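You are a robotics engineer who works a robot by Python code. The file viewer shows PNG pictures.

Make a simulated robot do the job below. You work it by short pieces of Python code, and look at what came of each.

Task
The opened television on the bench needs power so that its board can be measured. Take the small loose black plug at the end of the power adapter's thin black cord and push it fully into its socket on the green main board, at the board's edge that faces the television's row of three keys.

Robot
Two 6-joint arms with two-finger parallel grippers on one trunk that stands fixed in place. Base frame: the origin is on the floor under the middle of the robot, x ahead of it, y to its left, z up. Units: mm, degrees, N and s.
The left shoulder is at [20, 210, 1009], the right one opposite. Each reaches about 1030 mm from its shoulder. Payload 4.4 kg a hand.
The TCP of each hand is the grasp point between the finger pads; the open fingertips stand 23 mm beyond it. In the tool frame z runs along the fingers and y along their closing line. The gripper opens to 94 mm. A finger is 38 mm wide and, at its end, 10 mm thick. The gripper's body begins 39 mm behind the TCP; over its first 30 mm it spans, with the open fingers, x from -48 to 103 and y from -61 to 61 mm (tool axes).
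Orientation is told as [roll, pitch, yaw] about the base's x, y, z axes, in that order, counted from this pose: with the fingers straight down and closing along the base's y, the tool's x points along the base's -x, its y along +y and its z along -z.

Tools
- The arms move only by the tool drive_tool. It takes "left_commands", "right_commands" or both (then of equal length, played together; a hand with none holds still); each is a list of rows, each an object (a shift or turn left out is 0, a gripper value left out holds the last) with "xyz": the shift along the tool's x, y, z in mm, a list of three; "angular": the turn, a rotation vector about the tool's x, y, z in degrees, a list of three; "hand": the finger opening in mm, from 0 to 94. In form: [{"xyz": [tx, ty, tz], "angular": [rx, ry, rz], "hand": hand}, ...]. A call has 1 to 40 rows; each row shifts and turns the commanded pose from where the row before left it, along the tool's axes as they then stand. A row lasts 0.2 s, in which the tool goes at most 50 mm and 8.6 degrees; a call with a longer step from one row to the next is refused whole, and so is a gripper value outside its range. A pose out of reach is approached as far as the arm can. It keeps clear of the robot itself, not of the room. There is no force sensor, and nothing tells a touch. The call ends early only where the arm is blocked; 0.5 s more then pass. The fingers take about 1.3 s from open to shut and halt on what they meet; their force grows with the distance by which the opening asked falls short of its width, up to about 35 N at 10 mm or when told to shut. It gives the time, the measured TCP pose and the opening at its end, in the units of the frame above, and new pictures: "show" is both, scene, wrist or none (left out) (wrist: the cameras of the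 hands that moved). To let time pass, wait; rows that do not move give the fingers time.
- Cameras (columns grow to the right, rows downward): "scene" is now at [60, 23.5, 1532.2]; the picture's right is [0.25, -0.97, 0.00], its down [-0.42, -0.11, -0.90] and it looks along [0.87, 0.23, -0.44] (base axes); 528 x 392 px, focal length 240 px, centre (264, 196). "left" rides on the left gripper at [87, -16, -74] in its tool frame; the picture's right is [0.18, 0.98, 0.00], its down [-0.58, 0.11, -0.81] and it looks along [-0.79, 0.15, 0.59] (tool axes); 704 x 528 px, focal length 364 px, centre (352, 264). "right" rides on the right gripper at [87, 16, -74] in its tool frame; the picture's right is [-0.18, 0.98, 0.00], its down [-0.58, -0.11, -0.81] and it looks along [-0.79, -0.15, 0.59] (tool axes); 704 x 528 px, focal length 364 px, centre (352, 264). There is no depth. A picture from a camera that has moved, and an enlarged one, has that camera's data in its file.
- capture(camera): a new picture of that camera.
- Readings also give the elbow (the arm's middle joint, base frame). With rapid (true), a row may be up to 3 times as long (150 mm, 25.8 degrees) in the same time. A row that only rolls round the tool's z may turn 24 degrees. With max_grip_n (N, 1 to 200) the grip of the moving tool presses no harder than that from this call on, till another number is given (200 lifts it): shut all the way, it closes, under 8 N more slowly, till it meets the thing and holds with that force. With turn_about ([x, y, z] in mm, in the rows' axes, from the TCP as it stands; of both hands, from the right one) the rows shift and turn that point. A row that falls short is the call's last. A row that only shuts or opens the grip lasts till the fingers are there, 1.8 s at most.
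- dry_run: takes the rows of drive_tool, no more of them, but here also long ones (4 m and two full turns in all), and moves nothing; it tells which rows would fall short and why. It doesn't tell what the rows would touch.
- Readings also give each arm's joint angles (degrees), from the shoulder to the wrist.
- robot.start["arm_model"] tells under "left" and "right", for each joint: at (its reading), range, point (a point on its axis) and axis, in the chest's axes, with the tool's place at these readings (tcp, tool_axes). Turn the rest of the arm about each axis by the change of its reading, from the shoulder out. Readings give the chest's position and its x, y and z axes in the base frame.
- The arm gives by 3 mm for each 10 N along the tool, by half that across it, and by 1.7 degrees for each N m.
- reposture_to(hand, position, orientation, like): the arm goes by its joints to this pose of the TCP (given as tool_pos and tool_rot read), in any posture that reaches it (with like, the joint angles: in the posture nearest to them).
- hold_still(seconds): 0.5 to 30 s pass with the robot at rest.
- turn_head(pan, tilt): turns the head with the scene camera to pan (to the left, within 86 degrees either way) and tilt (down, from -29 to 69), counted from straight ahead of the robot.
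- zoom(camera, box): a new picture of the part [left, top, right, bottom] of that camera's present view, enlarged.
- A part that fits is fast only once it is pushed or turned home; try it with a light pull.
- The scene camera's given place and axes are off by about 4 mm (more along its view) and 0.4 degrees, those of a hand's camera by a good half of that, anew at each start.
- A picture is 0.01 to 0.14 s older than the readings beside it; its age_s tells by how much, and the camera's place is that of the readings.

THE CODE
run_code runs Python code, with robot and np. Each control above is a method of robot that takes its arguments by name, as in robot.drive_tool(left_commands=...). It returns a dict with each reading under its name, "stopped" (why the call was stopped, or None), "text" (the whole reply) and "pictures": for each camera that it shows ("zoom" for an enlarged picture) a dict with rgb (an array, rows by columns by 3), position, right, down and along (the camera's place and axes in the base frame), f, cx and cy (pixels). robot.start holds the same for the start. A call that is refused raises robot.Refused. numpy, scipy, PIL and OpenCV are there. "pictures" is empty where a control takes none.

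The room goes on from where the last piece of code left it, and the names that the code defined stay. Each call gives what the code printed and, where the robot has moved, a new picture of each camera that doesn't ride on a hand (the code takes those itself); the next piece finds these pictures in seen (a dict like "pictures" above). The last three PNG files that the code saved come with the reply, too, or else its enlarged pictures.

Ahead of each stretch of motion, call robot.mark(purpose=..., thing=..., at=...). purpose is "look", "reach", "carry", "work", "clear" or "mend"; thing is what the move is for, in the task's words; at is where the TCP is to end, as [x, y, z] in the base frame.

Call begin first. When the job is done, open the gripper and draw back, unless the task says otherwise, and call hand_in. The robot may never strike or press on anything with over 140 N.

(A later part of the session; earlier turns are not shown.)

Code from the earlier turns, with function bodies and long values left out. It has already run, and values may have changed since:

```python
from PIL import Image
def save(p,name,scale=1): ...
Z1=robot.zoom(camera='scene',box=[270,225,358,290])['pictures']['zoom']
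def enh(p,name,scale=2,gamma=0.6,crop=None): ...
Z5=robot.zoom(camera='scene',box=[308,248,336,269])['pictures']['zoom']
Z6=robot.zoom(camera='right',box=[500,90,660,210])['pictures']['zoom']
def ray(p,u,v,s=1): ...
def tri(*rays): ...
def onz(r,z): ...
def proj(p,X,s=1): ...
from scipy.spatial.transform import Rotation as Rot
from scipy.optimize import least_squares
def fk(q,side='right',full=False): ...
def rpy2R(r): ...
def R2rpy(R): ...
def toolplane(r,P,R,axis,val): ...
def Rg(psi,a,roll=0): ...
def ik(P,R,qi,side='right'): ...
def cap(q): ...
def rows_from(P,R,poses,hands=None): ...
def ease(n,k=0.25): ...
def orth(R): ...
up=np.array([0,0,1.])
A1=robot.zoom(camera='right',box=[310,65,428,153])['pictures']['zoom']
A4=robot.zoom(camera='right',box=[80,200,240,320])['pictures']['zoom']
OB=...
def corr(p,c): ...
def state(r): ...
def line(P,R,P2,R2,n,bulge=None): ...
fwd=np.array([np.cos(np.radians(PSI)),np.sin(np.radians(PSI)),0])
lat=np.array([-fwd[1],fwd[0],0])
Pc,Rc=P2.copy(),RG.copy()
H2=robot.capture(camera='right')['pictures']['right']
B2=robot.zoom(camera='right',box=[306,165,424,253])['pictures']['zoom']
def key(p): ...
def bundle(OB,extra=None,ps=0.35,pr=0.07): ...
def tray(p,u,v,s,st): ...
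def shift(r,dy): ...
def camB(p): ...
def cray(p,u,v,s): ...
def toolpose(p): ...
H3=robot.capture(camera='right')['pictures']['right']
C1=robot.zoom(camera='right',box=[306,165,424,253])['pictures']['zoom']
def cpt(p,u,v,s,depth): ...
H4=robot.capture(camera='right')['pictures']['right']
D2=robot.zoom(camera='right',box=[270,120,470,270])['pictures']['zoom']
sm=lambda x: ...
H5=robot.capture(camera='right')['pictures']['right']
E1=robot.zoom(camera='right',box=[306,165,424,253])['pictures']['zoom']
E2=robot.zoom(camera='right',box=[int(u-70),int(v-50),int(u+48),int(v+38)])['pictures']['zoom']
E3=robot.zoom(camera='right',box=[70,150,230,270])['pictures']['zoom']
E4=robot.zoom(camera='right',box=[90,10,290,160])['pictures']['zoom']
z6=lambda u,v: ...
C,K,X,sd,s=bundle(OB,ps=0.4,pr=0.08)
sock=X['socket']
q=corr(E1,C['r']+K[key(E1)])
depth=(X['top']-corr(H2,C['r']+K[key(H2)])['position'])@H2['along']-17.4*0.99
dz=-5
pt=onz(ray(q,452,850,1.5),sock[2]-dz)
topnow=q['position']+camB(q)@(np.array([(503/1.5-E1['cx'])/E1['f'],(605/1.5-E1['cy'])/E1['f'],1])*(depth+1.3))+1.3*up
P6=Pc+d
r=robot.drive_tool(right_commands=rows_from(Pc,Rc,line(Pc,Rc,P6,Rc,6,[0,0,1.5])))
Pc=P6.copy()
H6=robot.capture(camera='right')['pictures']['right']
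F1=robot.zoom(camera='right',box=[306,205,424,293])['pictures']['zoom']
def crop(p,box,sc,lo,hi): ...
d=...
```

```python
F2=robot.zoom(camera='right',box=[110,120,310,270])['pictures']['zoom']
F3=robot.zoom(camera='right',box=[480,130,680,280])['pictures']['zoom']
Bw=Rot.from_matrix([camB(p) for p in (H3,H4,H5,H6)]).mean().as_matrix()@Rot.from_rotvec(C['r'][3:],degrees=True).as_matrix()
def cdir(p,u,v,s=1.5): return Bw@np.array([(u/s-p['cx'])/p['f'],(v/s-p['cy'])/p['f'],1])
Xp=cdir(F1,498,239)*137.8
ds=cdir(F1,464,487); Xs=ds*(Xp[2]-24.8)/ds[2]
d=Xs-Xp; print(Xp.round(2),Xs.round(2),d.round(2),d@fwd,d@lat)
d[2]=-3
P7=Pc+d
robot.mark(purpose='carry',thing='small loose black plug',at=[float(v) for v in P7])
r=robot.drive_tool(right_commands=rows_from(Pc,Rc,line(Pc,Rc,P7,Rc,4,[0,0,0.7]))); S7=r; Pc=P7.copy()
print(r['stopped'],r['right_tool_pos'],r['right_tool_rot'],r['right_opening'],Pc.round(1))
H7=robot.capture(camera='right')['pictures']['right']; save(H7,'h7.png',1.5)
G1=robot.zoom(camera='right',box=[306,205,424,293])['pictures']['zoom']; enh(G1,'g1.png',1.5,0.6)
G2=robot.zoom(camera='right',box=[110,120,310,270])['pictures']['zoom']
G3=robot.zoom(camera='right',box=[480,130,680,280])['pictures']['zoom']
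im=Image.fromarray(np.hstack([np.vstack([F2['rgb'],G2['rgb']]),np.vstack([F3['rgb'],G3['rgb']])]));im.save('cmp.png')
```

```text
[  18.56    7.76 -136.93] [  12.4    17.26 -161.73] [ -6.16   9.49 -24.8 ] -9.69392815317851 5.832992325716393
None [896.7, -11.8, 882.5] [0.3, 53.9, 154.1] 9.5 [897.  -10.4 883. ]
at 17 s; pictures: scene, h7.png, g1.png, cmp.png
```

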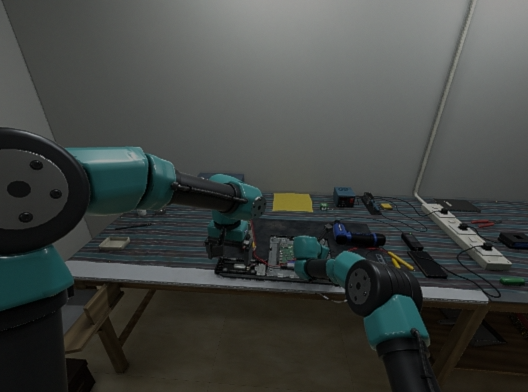

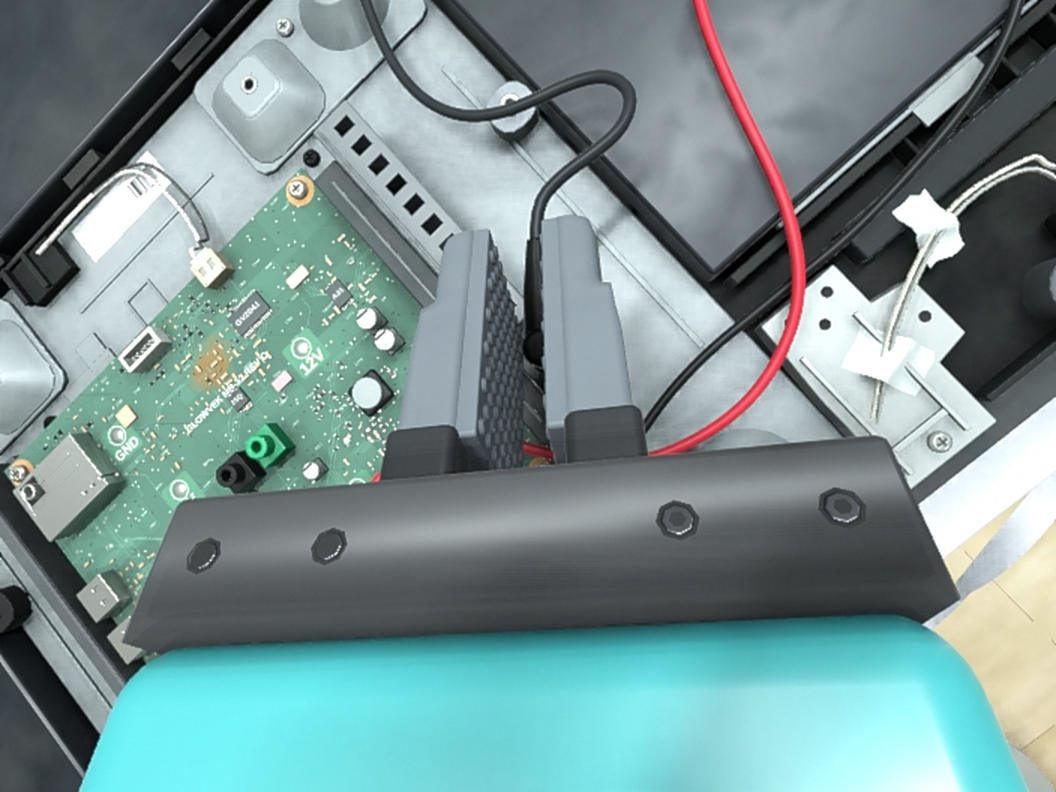

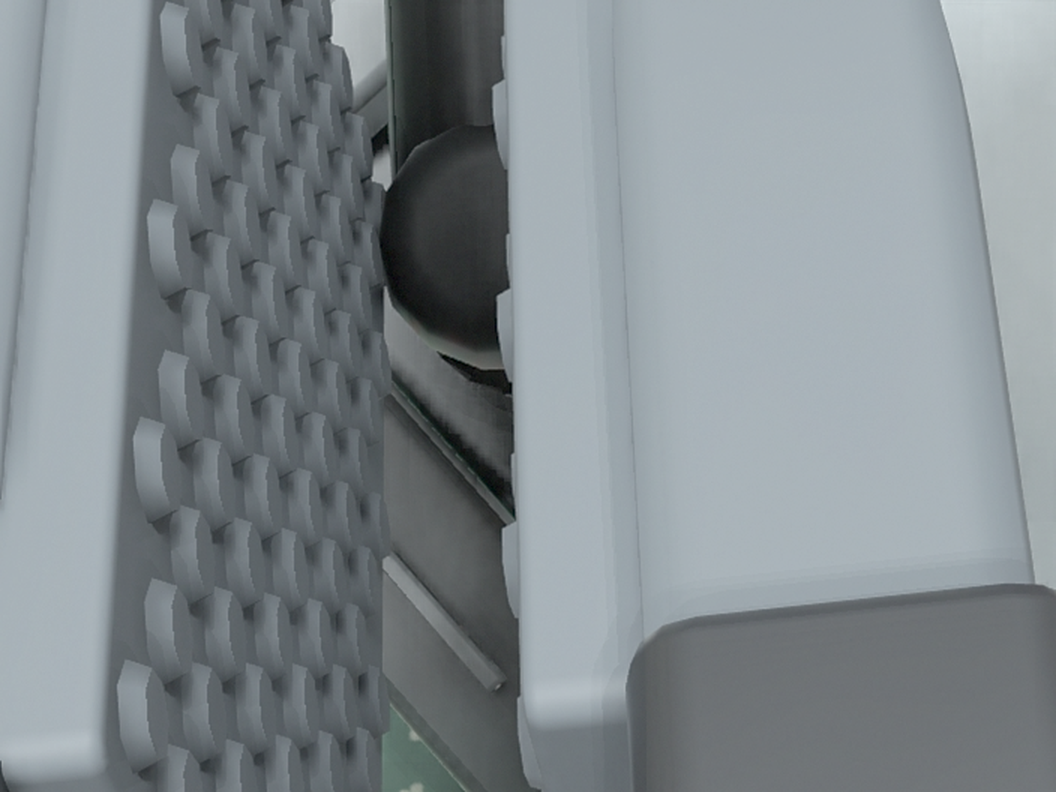

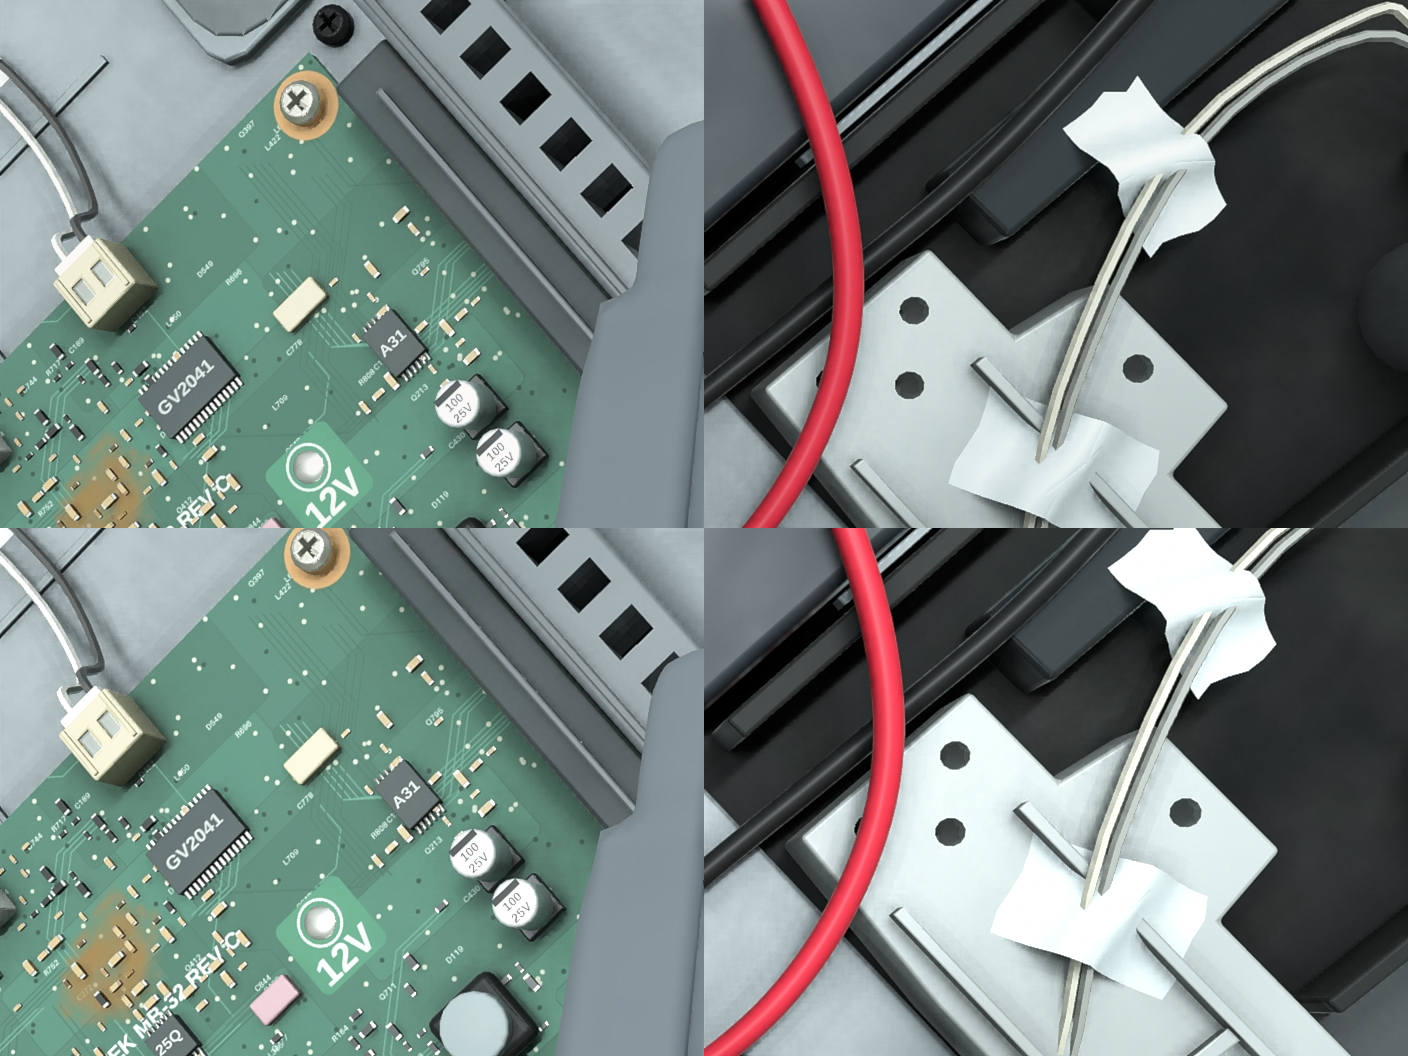

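```python
import cv2
sift=cv2.SIFT_create(3000)
def match(a,b,maxd=150):
    ka,da=sift.detectAndCompute(cv2.cvtColor(a['rgb'],cv2.COLOR_RGB2GRAY),None); kb,db=sift.detectAndCompute(cv2.cvtColor(b['rgb'],cv2.COLOR_RGB2GRAY),None)
    m=[x for x,y in cv2.BFMatcher().knnMatch(da,db,k=2) if x.distance<0.7*y.distance]
    A_=np.array([ka[x.queryIdx].pt for x in m])+0.25;B_=np.array([kb[x.trainIdx].pt for x in m])+0.25
    dd=np.linalg.norm(A_-B_,axis=1); k=(dd<maxd)&(dd>1.5)
    return A_[k],B_[k]
def odo(pairs,zs):
    Xs_=[];obs=[]
    for (a,b),z in zip(pairs,zs):
        A_,B_=match(a,b)
        for (u,v),(u2,v2) in zip(A_,B_):
            d=cdir(a,u,v,1); Xs_.append(d*z/d[2]); obs.append([(u2-b['cx'])/b['f'],(v2-b['cy'])/b['f']])
    Xs_=np.array(Xs_);obs=np.array(obs)
    def f(x):
        Xc=(Xs_-x[:3])@(Rot.from_rotvec(x[3:],degrees=True).as_matrix()@Bw)
        return np.r_[((Xc[:,:2]/Xc[:,2:]-obs)*170/0.05).ravel(),x[3:]/0.08]
    s=least_squares(f,np.zeros(6),loss='soft_l1'); s=least_squares(f,s.x,loss='cauchy')
    return s.x,len(obs),np.median(np.abs(s.fun))*0.05
def offset(x):
    Rr=Rot.from_rotvec(x[3:],degrees=True).as_matrix()
    tip=x[:3]+Rr@(Xp-17.8*up); e=Xs-tip
    return np.array([e@fwd,e@lat,e[2]]).round(2)
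zb=Xs[2]-9.15
for prs,zs in (([(F2,G2)],[zb+.3]),([(F2,G2),(F3,G3)],[zb+.3,zb-1])):
    x,n,e=odo(prs,zs); print(x.round(2),n,round(e,3),'socket - tip (fwd,lat,up)',offset(x))
```

```text
[-6.39  8.54 -3.27  0.02  0.04 -0.01] 653 0.021 socket - tip (fwd,lat,up) [-0.1   0.96 -3.72]
[-6.07  8.44 -3.06  0.02  0.14  0.03] 754 0.029 socket - tip (fwd,lat,up) [-0.17  1.01 -3.9 ]
at 17 s; pictures: none, as the robot has not moved
```

```python
def step(d,n,purpose,hand=None):
    global Pc
    Pn=Pc+d
    robot.mark(purpose=purpose,thing='small loose black plug',at=[float(v) for v in Pn])
    r=robot.drive_tool(right_commands=rows_from(Pc,Rc,line(Pc,Rc,Pn,Rc,n),None if hand is None else [hand]*n)); Pc=Pn
    print(r['stopped'],r['right_tool_pos'],r['right_tool_rot'],r['right_opening'],Pc.round(1)); return r
def look():
    a=robot.zoom(camera='right',box=[306,205,424,293])['pictures']['zoom']; enh(a,'g1.png',1.5,0.6)
    b=robot.zoom(camera='right',box=[110,120,310,270])['pictures']['zoom']
    c=robot.zoom(camera='right',box=[480,130,680,280])['pictures']['zoom']
    x,n,e=odo([(F2,b),(F3,c)],[zb+.3,zb-1]); print(x.round(2),n,round(e,3),'socket - tip (fwd,lat,up)',offset(x))
    return a,b,c,x
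r=step(1.0*lat-0.15*fwd-2.5*up,2,'carry')
K8=look()
```

```text
None [897.0, -11.2, 881.3] [0.3, 53.9, 154.2] 9.5 [897.3  -9.5 880.5]
[-5.4   9.97 -6.11 -0.01  0.15  0.03] 802 0.034 socket - tip (fwd,lat,up) [-0.1  -0.56 -0.85]
at 18 s; pictures: scene, g1.png
```

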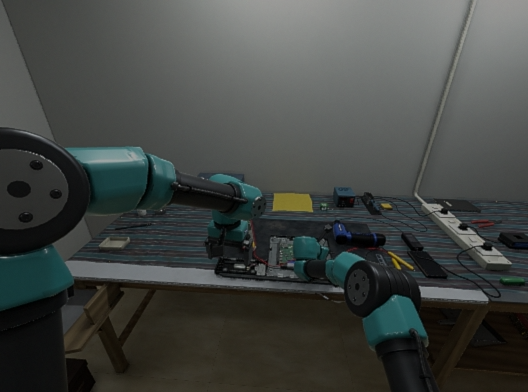

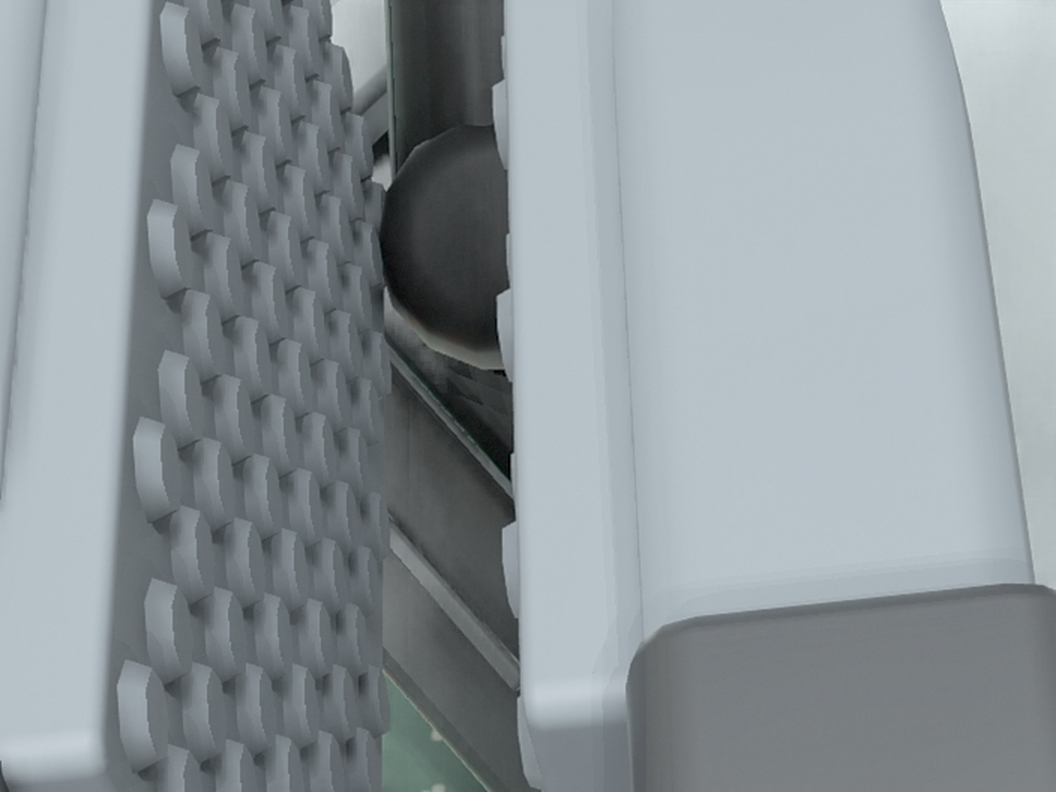

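```python
r=step(-0.4*lat-0.1*fwd-1.0*up,1,'work') if False else None
Pa=Pc-0.4*lat-0.1*fwd-0.5*up; Pb=Pa-4.5*up
robot.mark(purpose='work',thing='small loose black plug',at=[float(v) for v in Pb])
r=robot.drive_tool(right_commands=rows_from(Pc,Rc,[(Pa,Rc),(Pa-1.2*up,Rc),(Pa-2.8*up,Rc),(Pb,Rc)])); Pc=Pb
print(r['stopped'],r['right_tool_pos'],r['right_tool_rot'],r['right_opening'],Pc.round(1))
K9=look()
```

```text
None [896.6, -9.6, 876.7] [0.3, 53.9, 154.1] 9.5 [897.   -9.8 875.5]
[-5.73  9.73 -9.07 -0.07  0.11  0.04] 713 0.029 socket - tip (fwd,lat,up) [-0.09 -0.11  2.11]
at 19 s; pictures: scene, g1.png
```

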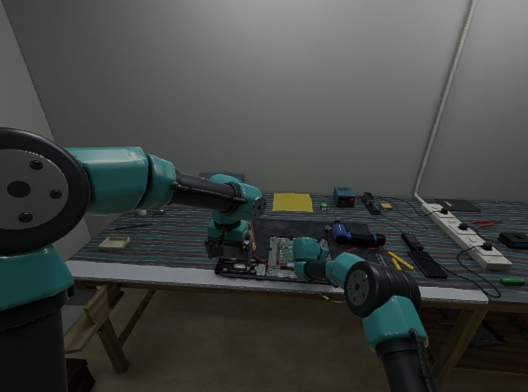

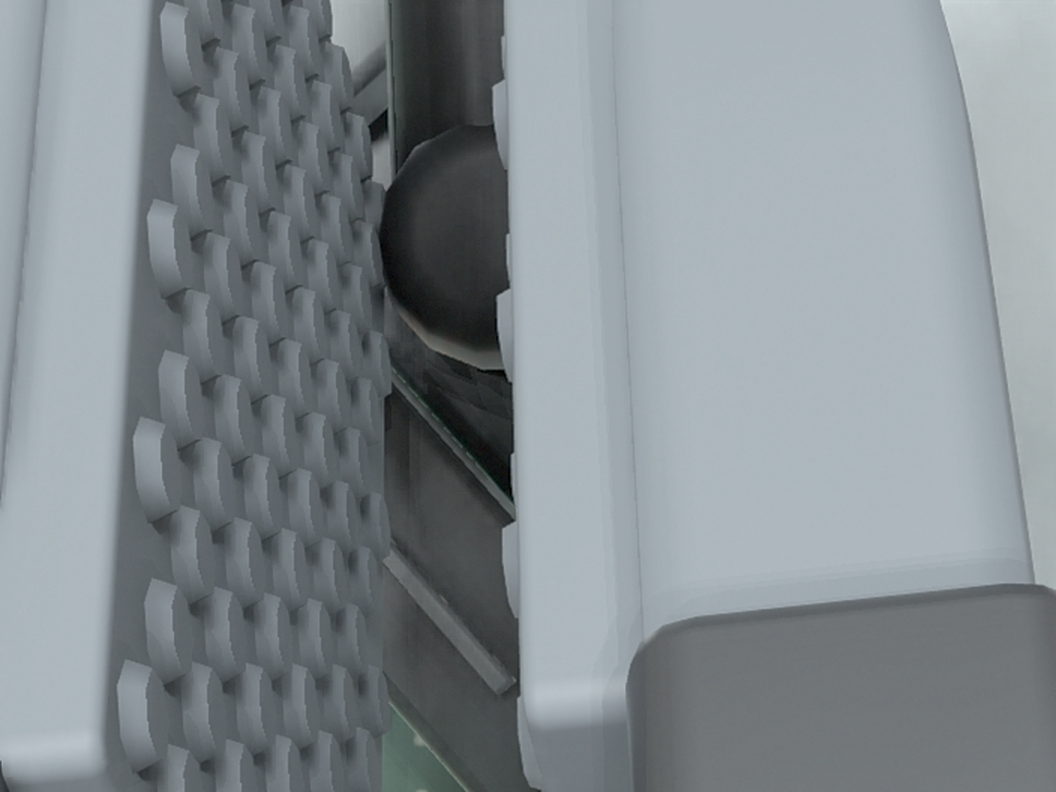

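```python
r=step(-4.5*up,3,'work')
K10=look()
```

```text
None [897.7, -8.9, 875.7] [0.5, 54.2, 154.2] 9.5 [897.   -9.8 871. ]
[ -6.3   10.47 -11.19  -0.33  -0.09  -0.03] 665 0.033 socket - tip (fwd,lat,up) [-0.07 -0.11  4.21]
at 19 s; pictures: scene, g1.png
```

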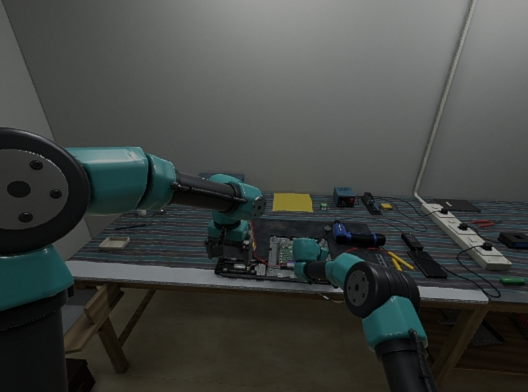

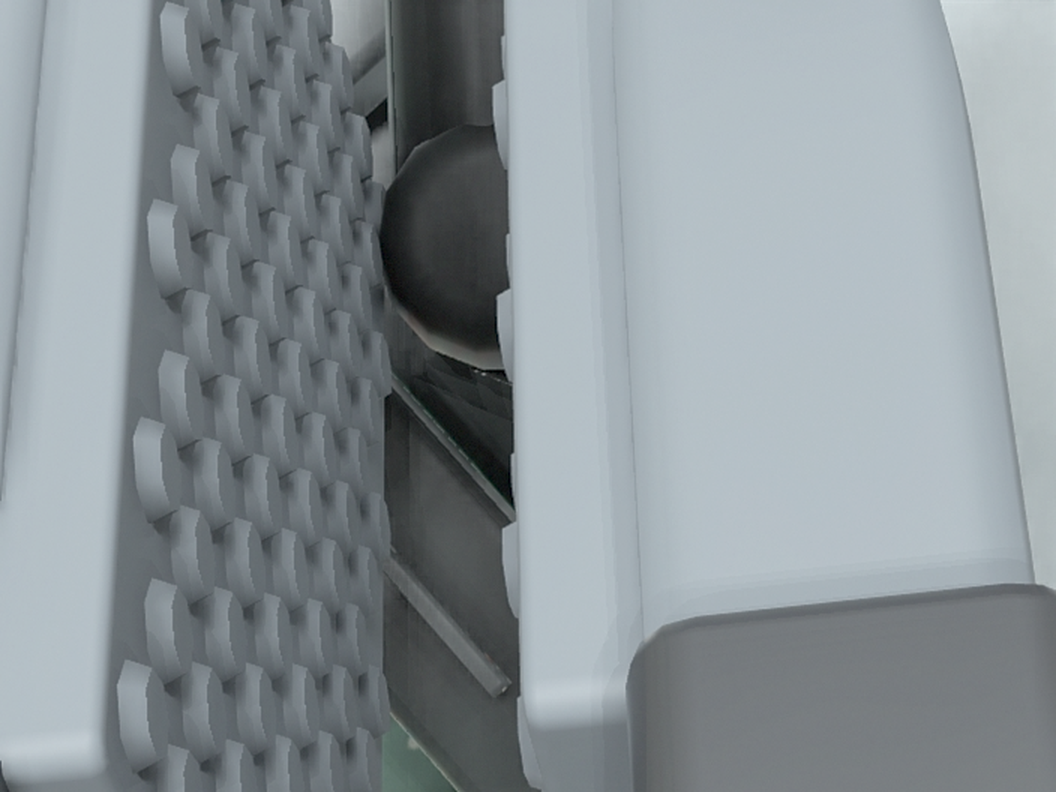

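```python
r=step(-4.0*up,3,'work')
K11=look()
```

```text
None [896.3, -11.1, 872.7] [0.3, 54.2, 154.1] 9.5 [897.   -9.8 867. ]
[-6.400e+00  1.016e+01 -1.454e+01 -2.200e-01 -1.300e-01  1.000e-02] 541 0.034 socket - tip (fwd,lat,up) [-0.07 -0.11  7.53]
at 20 s; pictures: scene, g1.png
```

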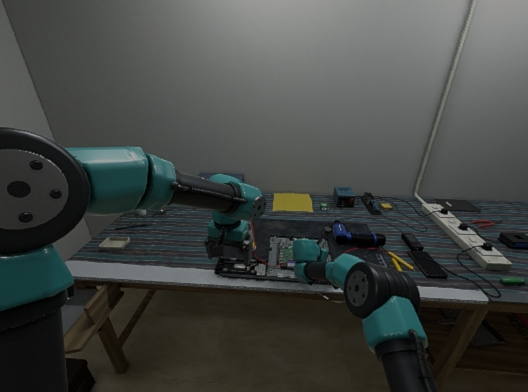

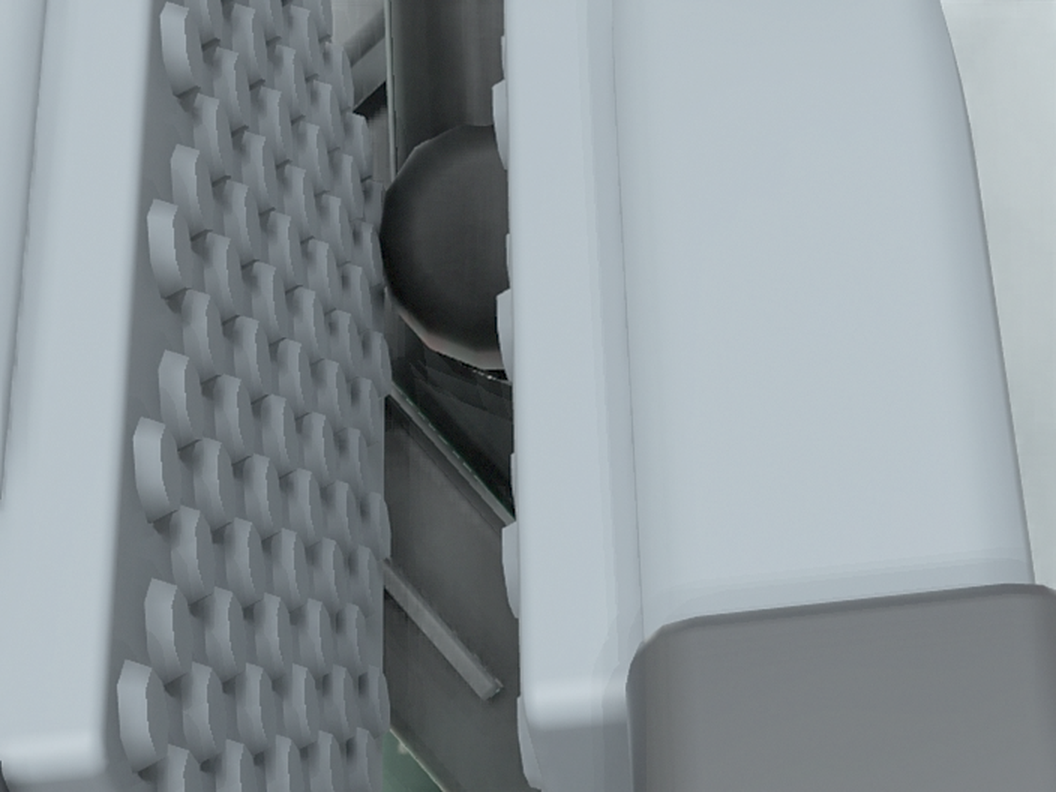

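```python
r=step(-3.5*up,3,'work')
K12=look()
```

```text
None [896.3, -11.1, 872.4] [0.2, 54.2, 154.0] 9.5 [897.   -9.8 863.5]
[-6.660e+00  1.007e+01 -1.501e+01 -1.800e-01 -2.300e-01 -1.000e-02] 569 0.039 socket - tip (fwd,lat,up) [-0.08 -0.12  7.96]
at 21 s; pictures: scene, g1.png
```

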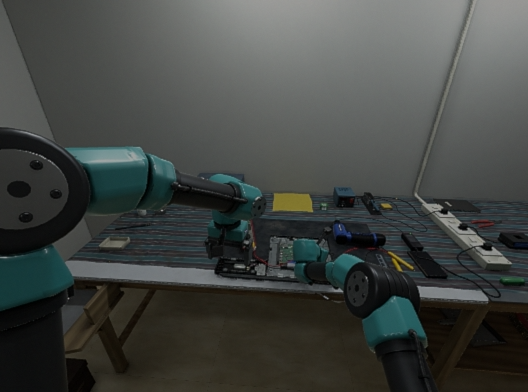

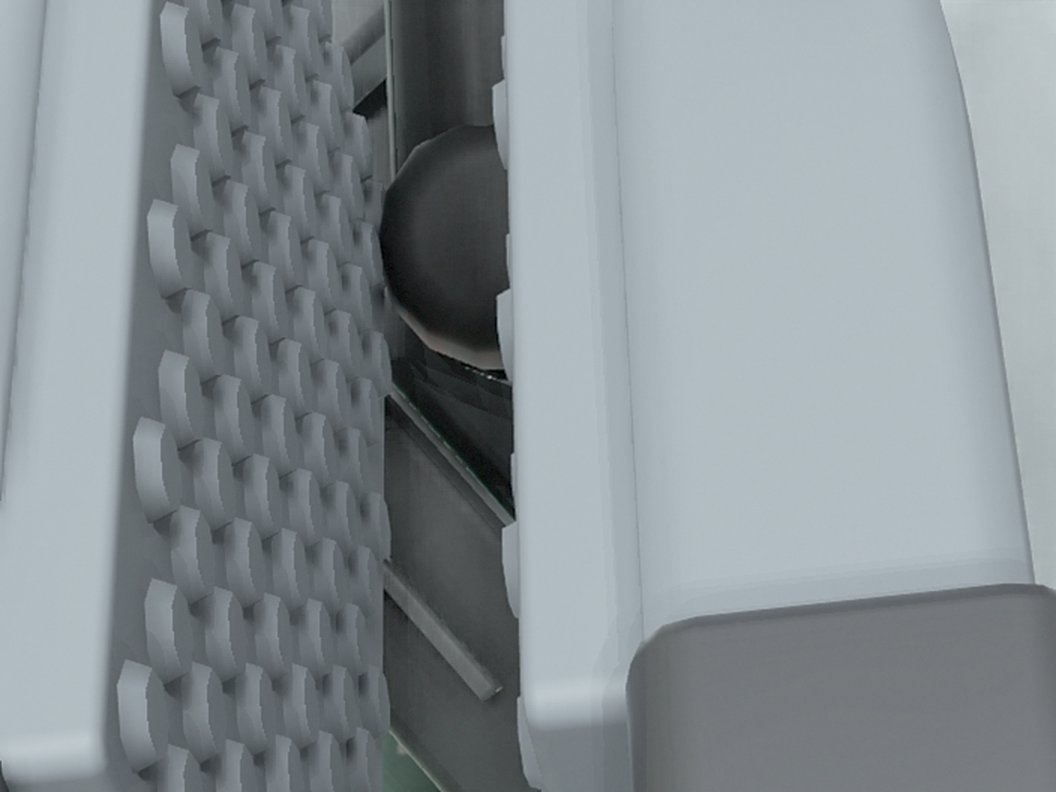

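```python
r=step(-2.0*up,2,'work')
K13=look()
```

```text
None [896.3, -11.0, 872.3] [0.3, 54.3, 154.0] 9.5 [897.   -9.8 861.5]
[ -6.45  10.38 -15.02  -0.3   -0.18  -0.07] 547 0.031 socket - tip (fwd,lat,up) [-0.16 -0.14  8.  ]
at 22 s; pictures: scene, g1.png
```

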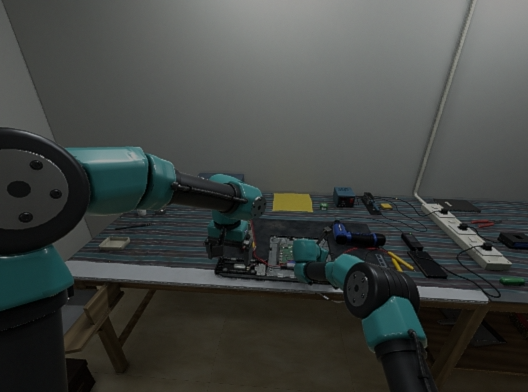

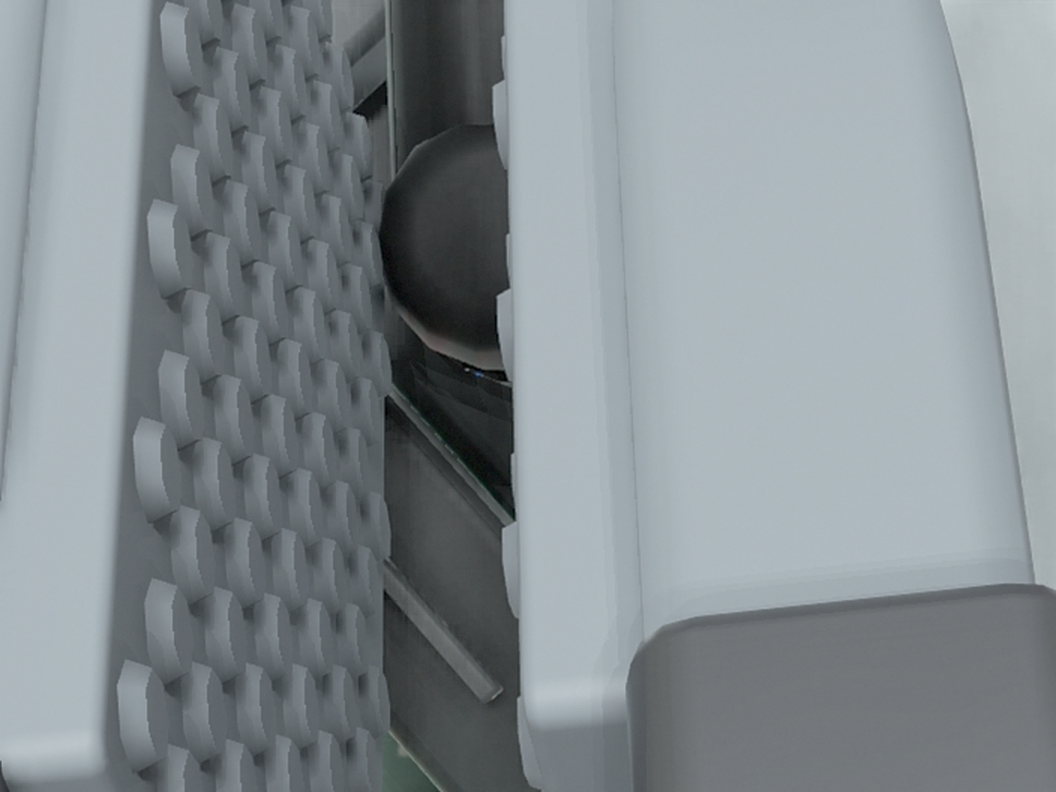

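```python
r=step(10.3*up,4,'work')
K14=look()
```

```text
None [896.6, -11.2, 872.4] [0.2, 53.9, 154.2] 9.5 [897.   -9.8 871.8]
[ -5.77   9.7  -14.94  -0.06   0.09   0.05] 569 0.033 socket - tip (fwd,lat,up) [-0.1  -0.12  7.97]
at 23 s; pictures: scene, g1.png
```

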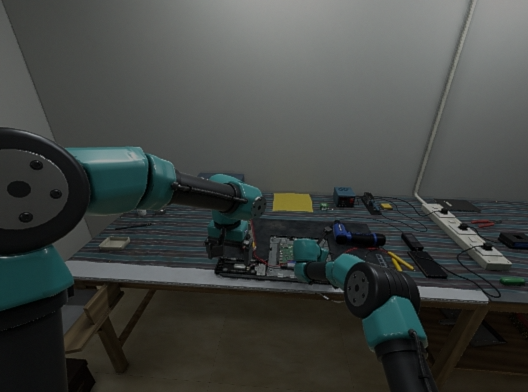

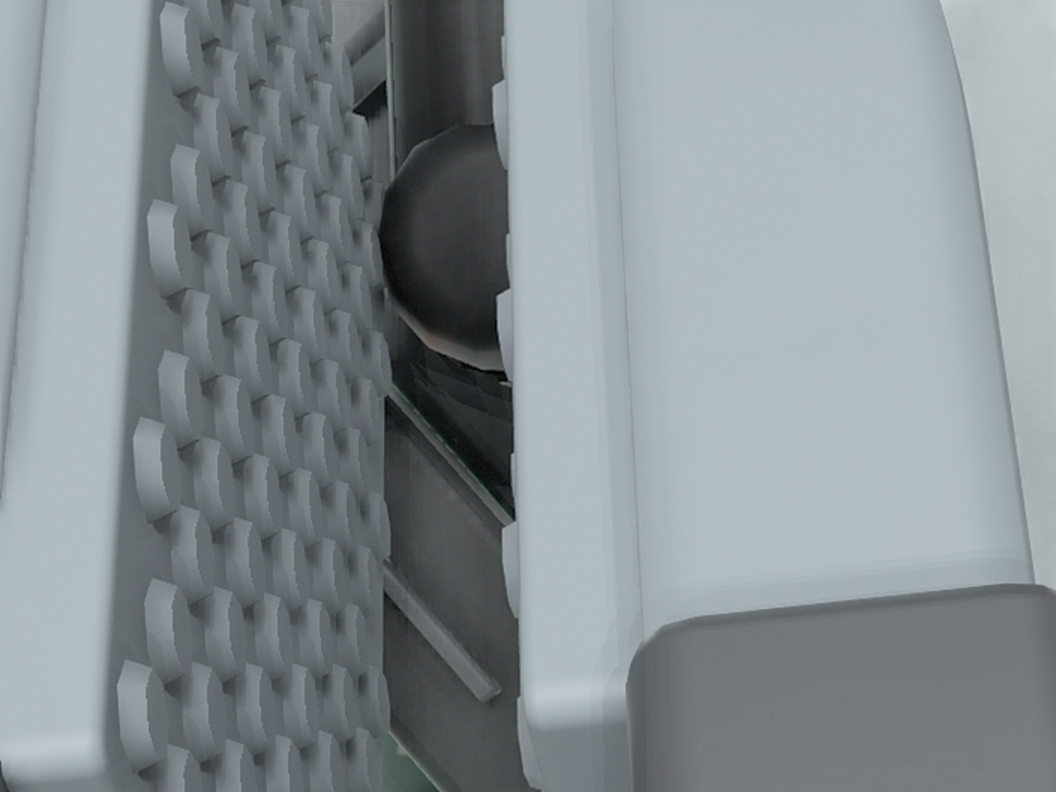

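```python
Pe=np.array([810,-175,1000.]); dd=Pe-Pc; n=14
poses=[(Pc,Rc),(Pc,Rc)]
for ti in np.r_[1:n+1]/n:
    poses.append((Pc+np.r_[dd[:2],0]*sm((ti-0.2)/0.8)+up*dd[2]*sm(ti/0.9),Rc))
rows=rows_from(Pc,Rc,poses,[28]*5+[60]*(len(poses)-5))
print([ (p-Pc).round(0).tolist() for p,_ in poses[:8]]); print(ik(Pe,Rc,S7['right_joint angles']))
print(robot.dry_run(right_commands=rows)['text'])
robot.mark(purpose='clear',thing='small loose black plug',at=[float(v) for v in Pe])
r=robot.drive_tool(right_commands=rows); Pc=Pe
print(r['stopped'],r['right_tool_pos'],r['right_tool_rot'],r['right_opening'])
Y1=robot.zoom(camera='scene',box=[308,248,336,269])['pictures']['zoom']; enh(Y1,'y1.png')
Y2=robot.zoom(camera='scene',box=[200,190,420,320])['pictures']['zoom']; enh(Y2,'y2.png',2,0.8)
H9=robot.capture(camera='right')['pictures']['right']; u,v=proj(H9,sock+5*up); print(u,v)
Y3=robot.zoom(camera='right',box=[max(0,int(u-59)),int(v-44),max(0,int(u-59))+118,int(v+44)])['pictures']['zoom']; enh(Y3,'y3.png',1.5,0.7)
```

```text
[[0.0, 0.0, 0.0], [0.0, 0.0, 0.0], [0.0, 0.0, 2.0], [0.0, 0.0, 9.0], [-0.0, -0.0, 18.0], [-3.0, -5.0, 31.0], [-9.0, -17.0, 45.0], [-17.0, -33.0, 60.0]]
(array([  -8.4,   46.5,    0. ,   97.3, -112.5,   43.4,  -57.2]), 0.0)
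every row is in reach
None [810.5, -174.1, 1000.8] [0.1, 53.9, 154.2] 59.8
156.14404970495033 265.72934972735777
at 26 s; pictures: scene, y1.png, y2.png, y3.png
```

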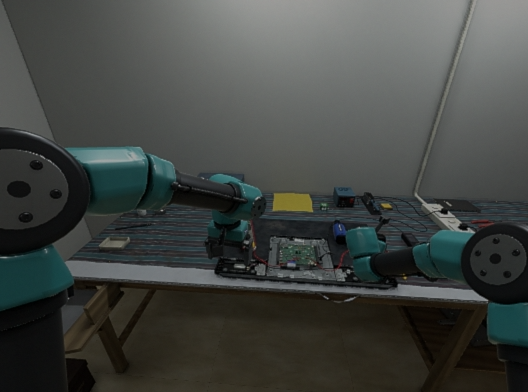

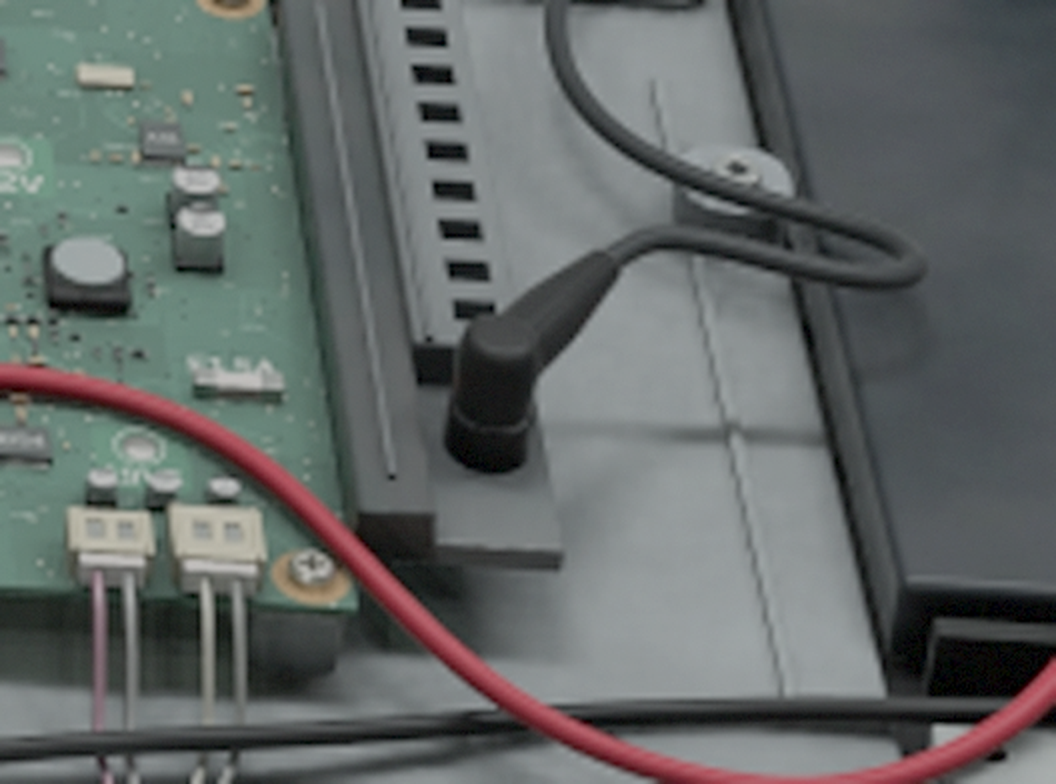

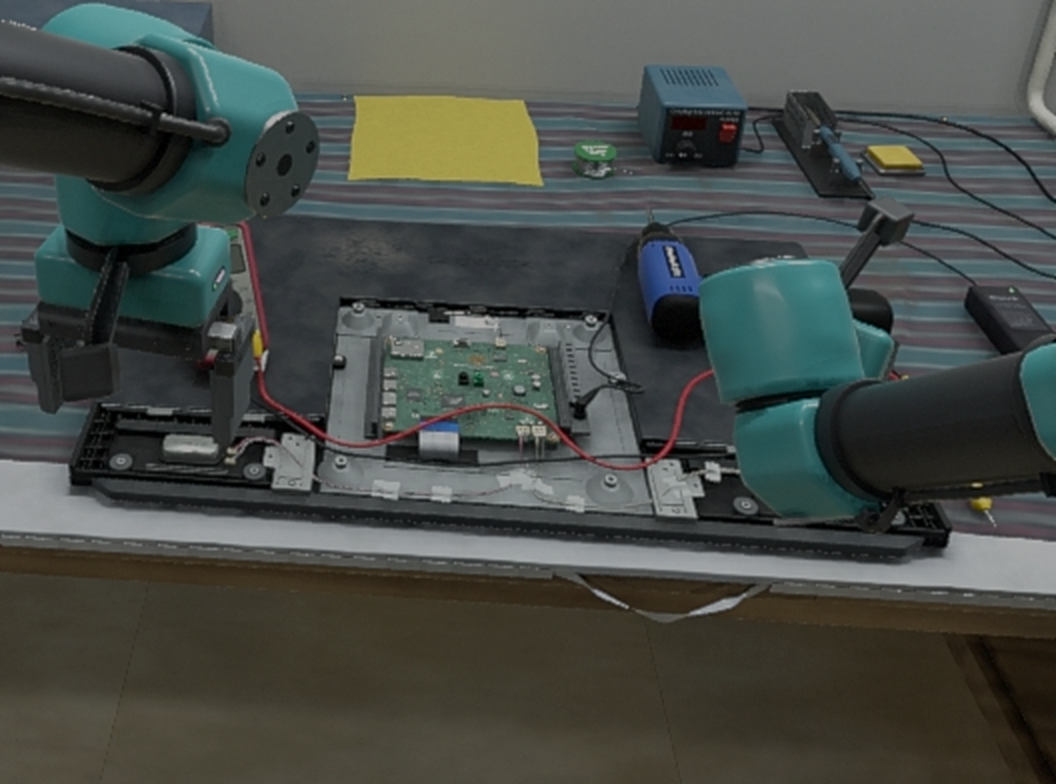

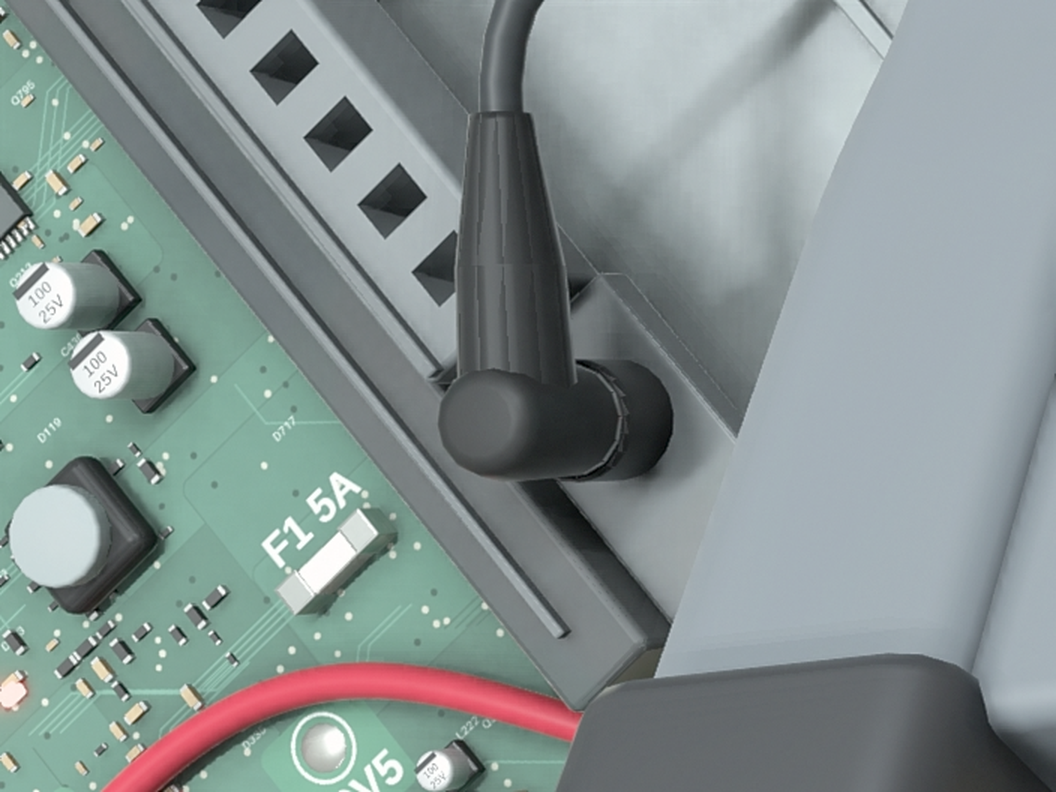

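```python
Y4=robot.zoom(camera='scene',box=[270,225,358,290])['pictures']['zoom']
a=np.hstack([Z1['rgb'][130:260,170:330],Y4['rgb'][130:260,170:330]])
Image.fromarray(((a/255.)**0.7*255).astype(np.uint8)).resize((1280,520),Image.LANCZOS).save('led.png')
save(H9,'h9.png',1.5)
```

```text
at 26 s; pictures: led.png, h9.png
```

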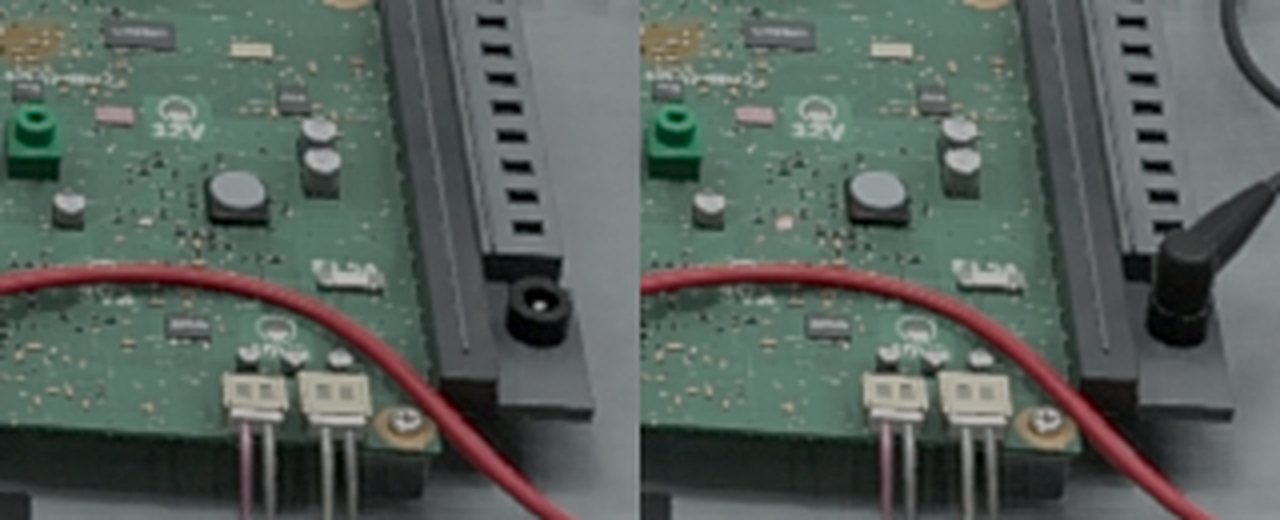

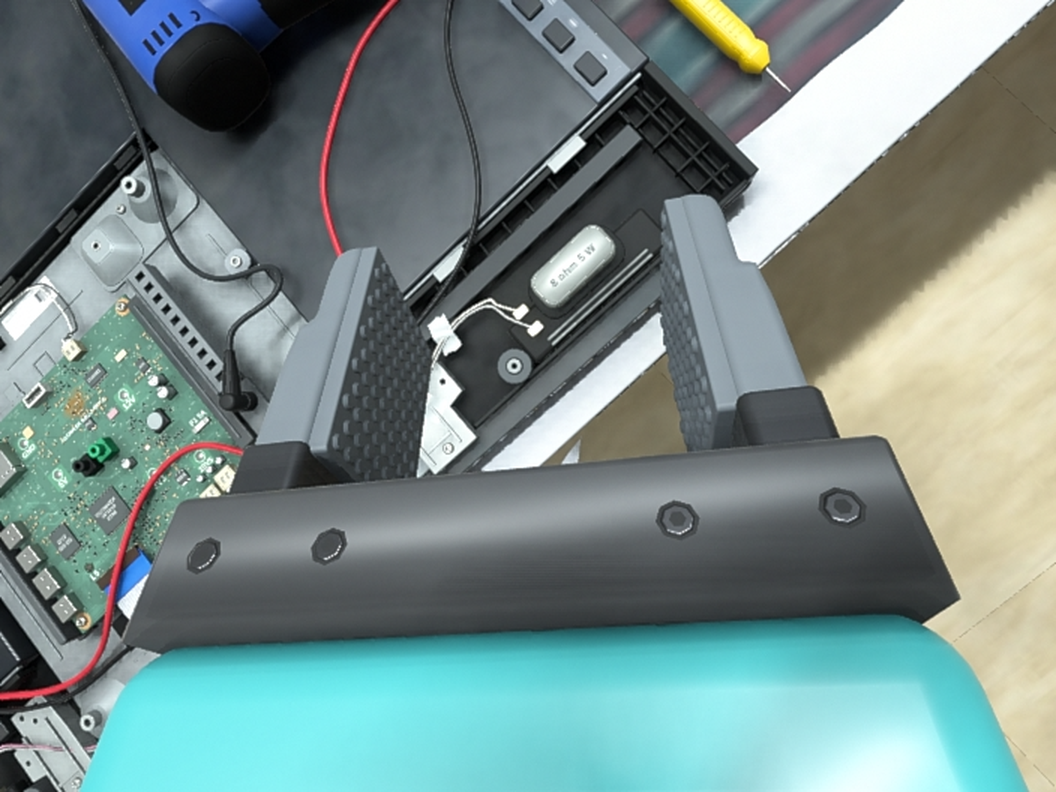

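Request:
hand_in()

```text
Handed in.
```

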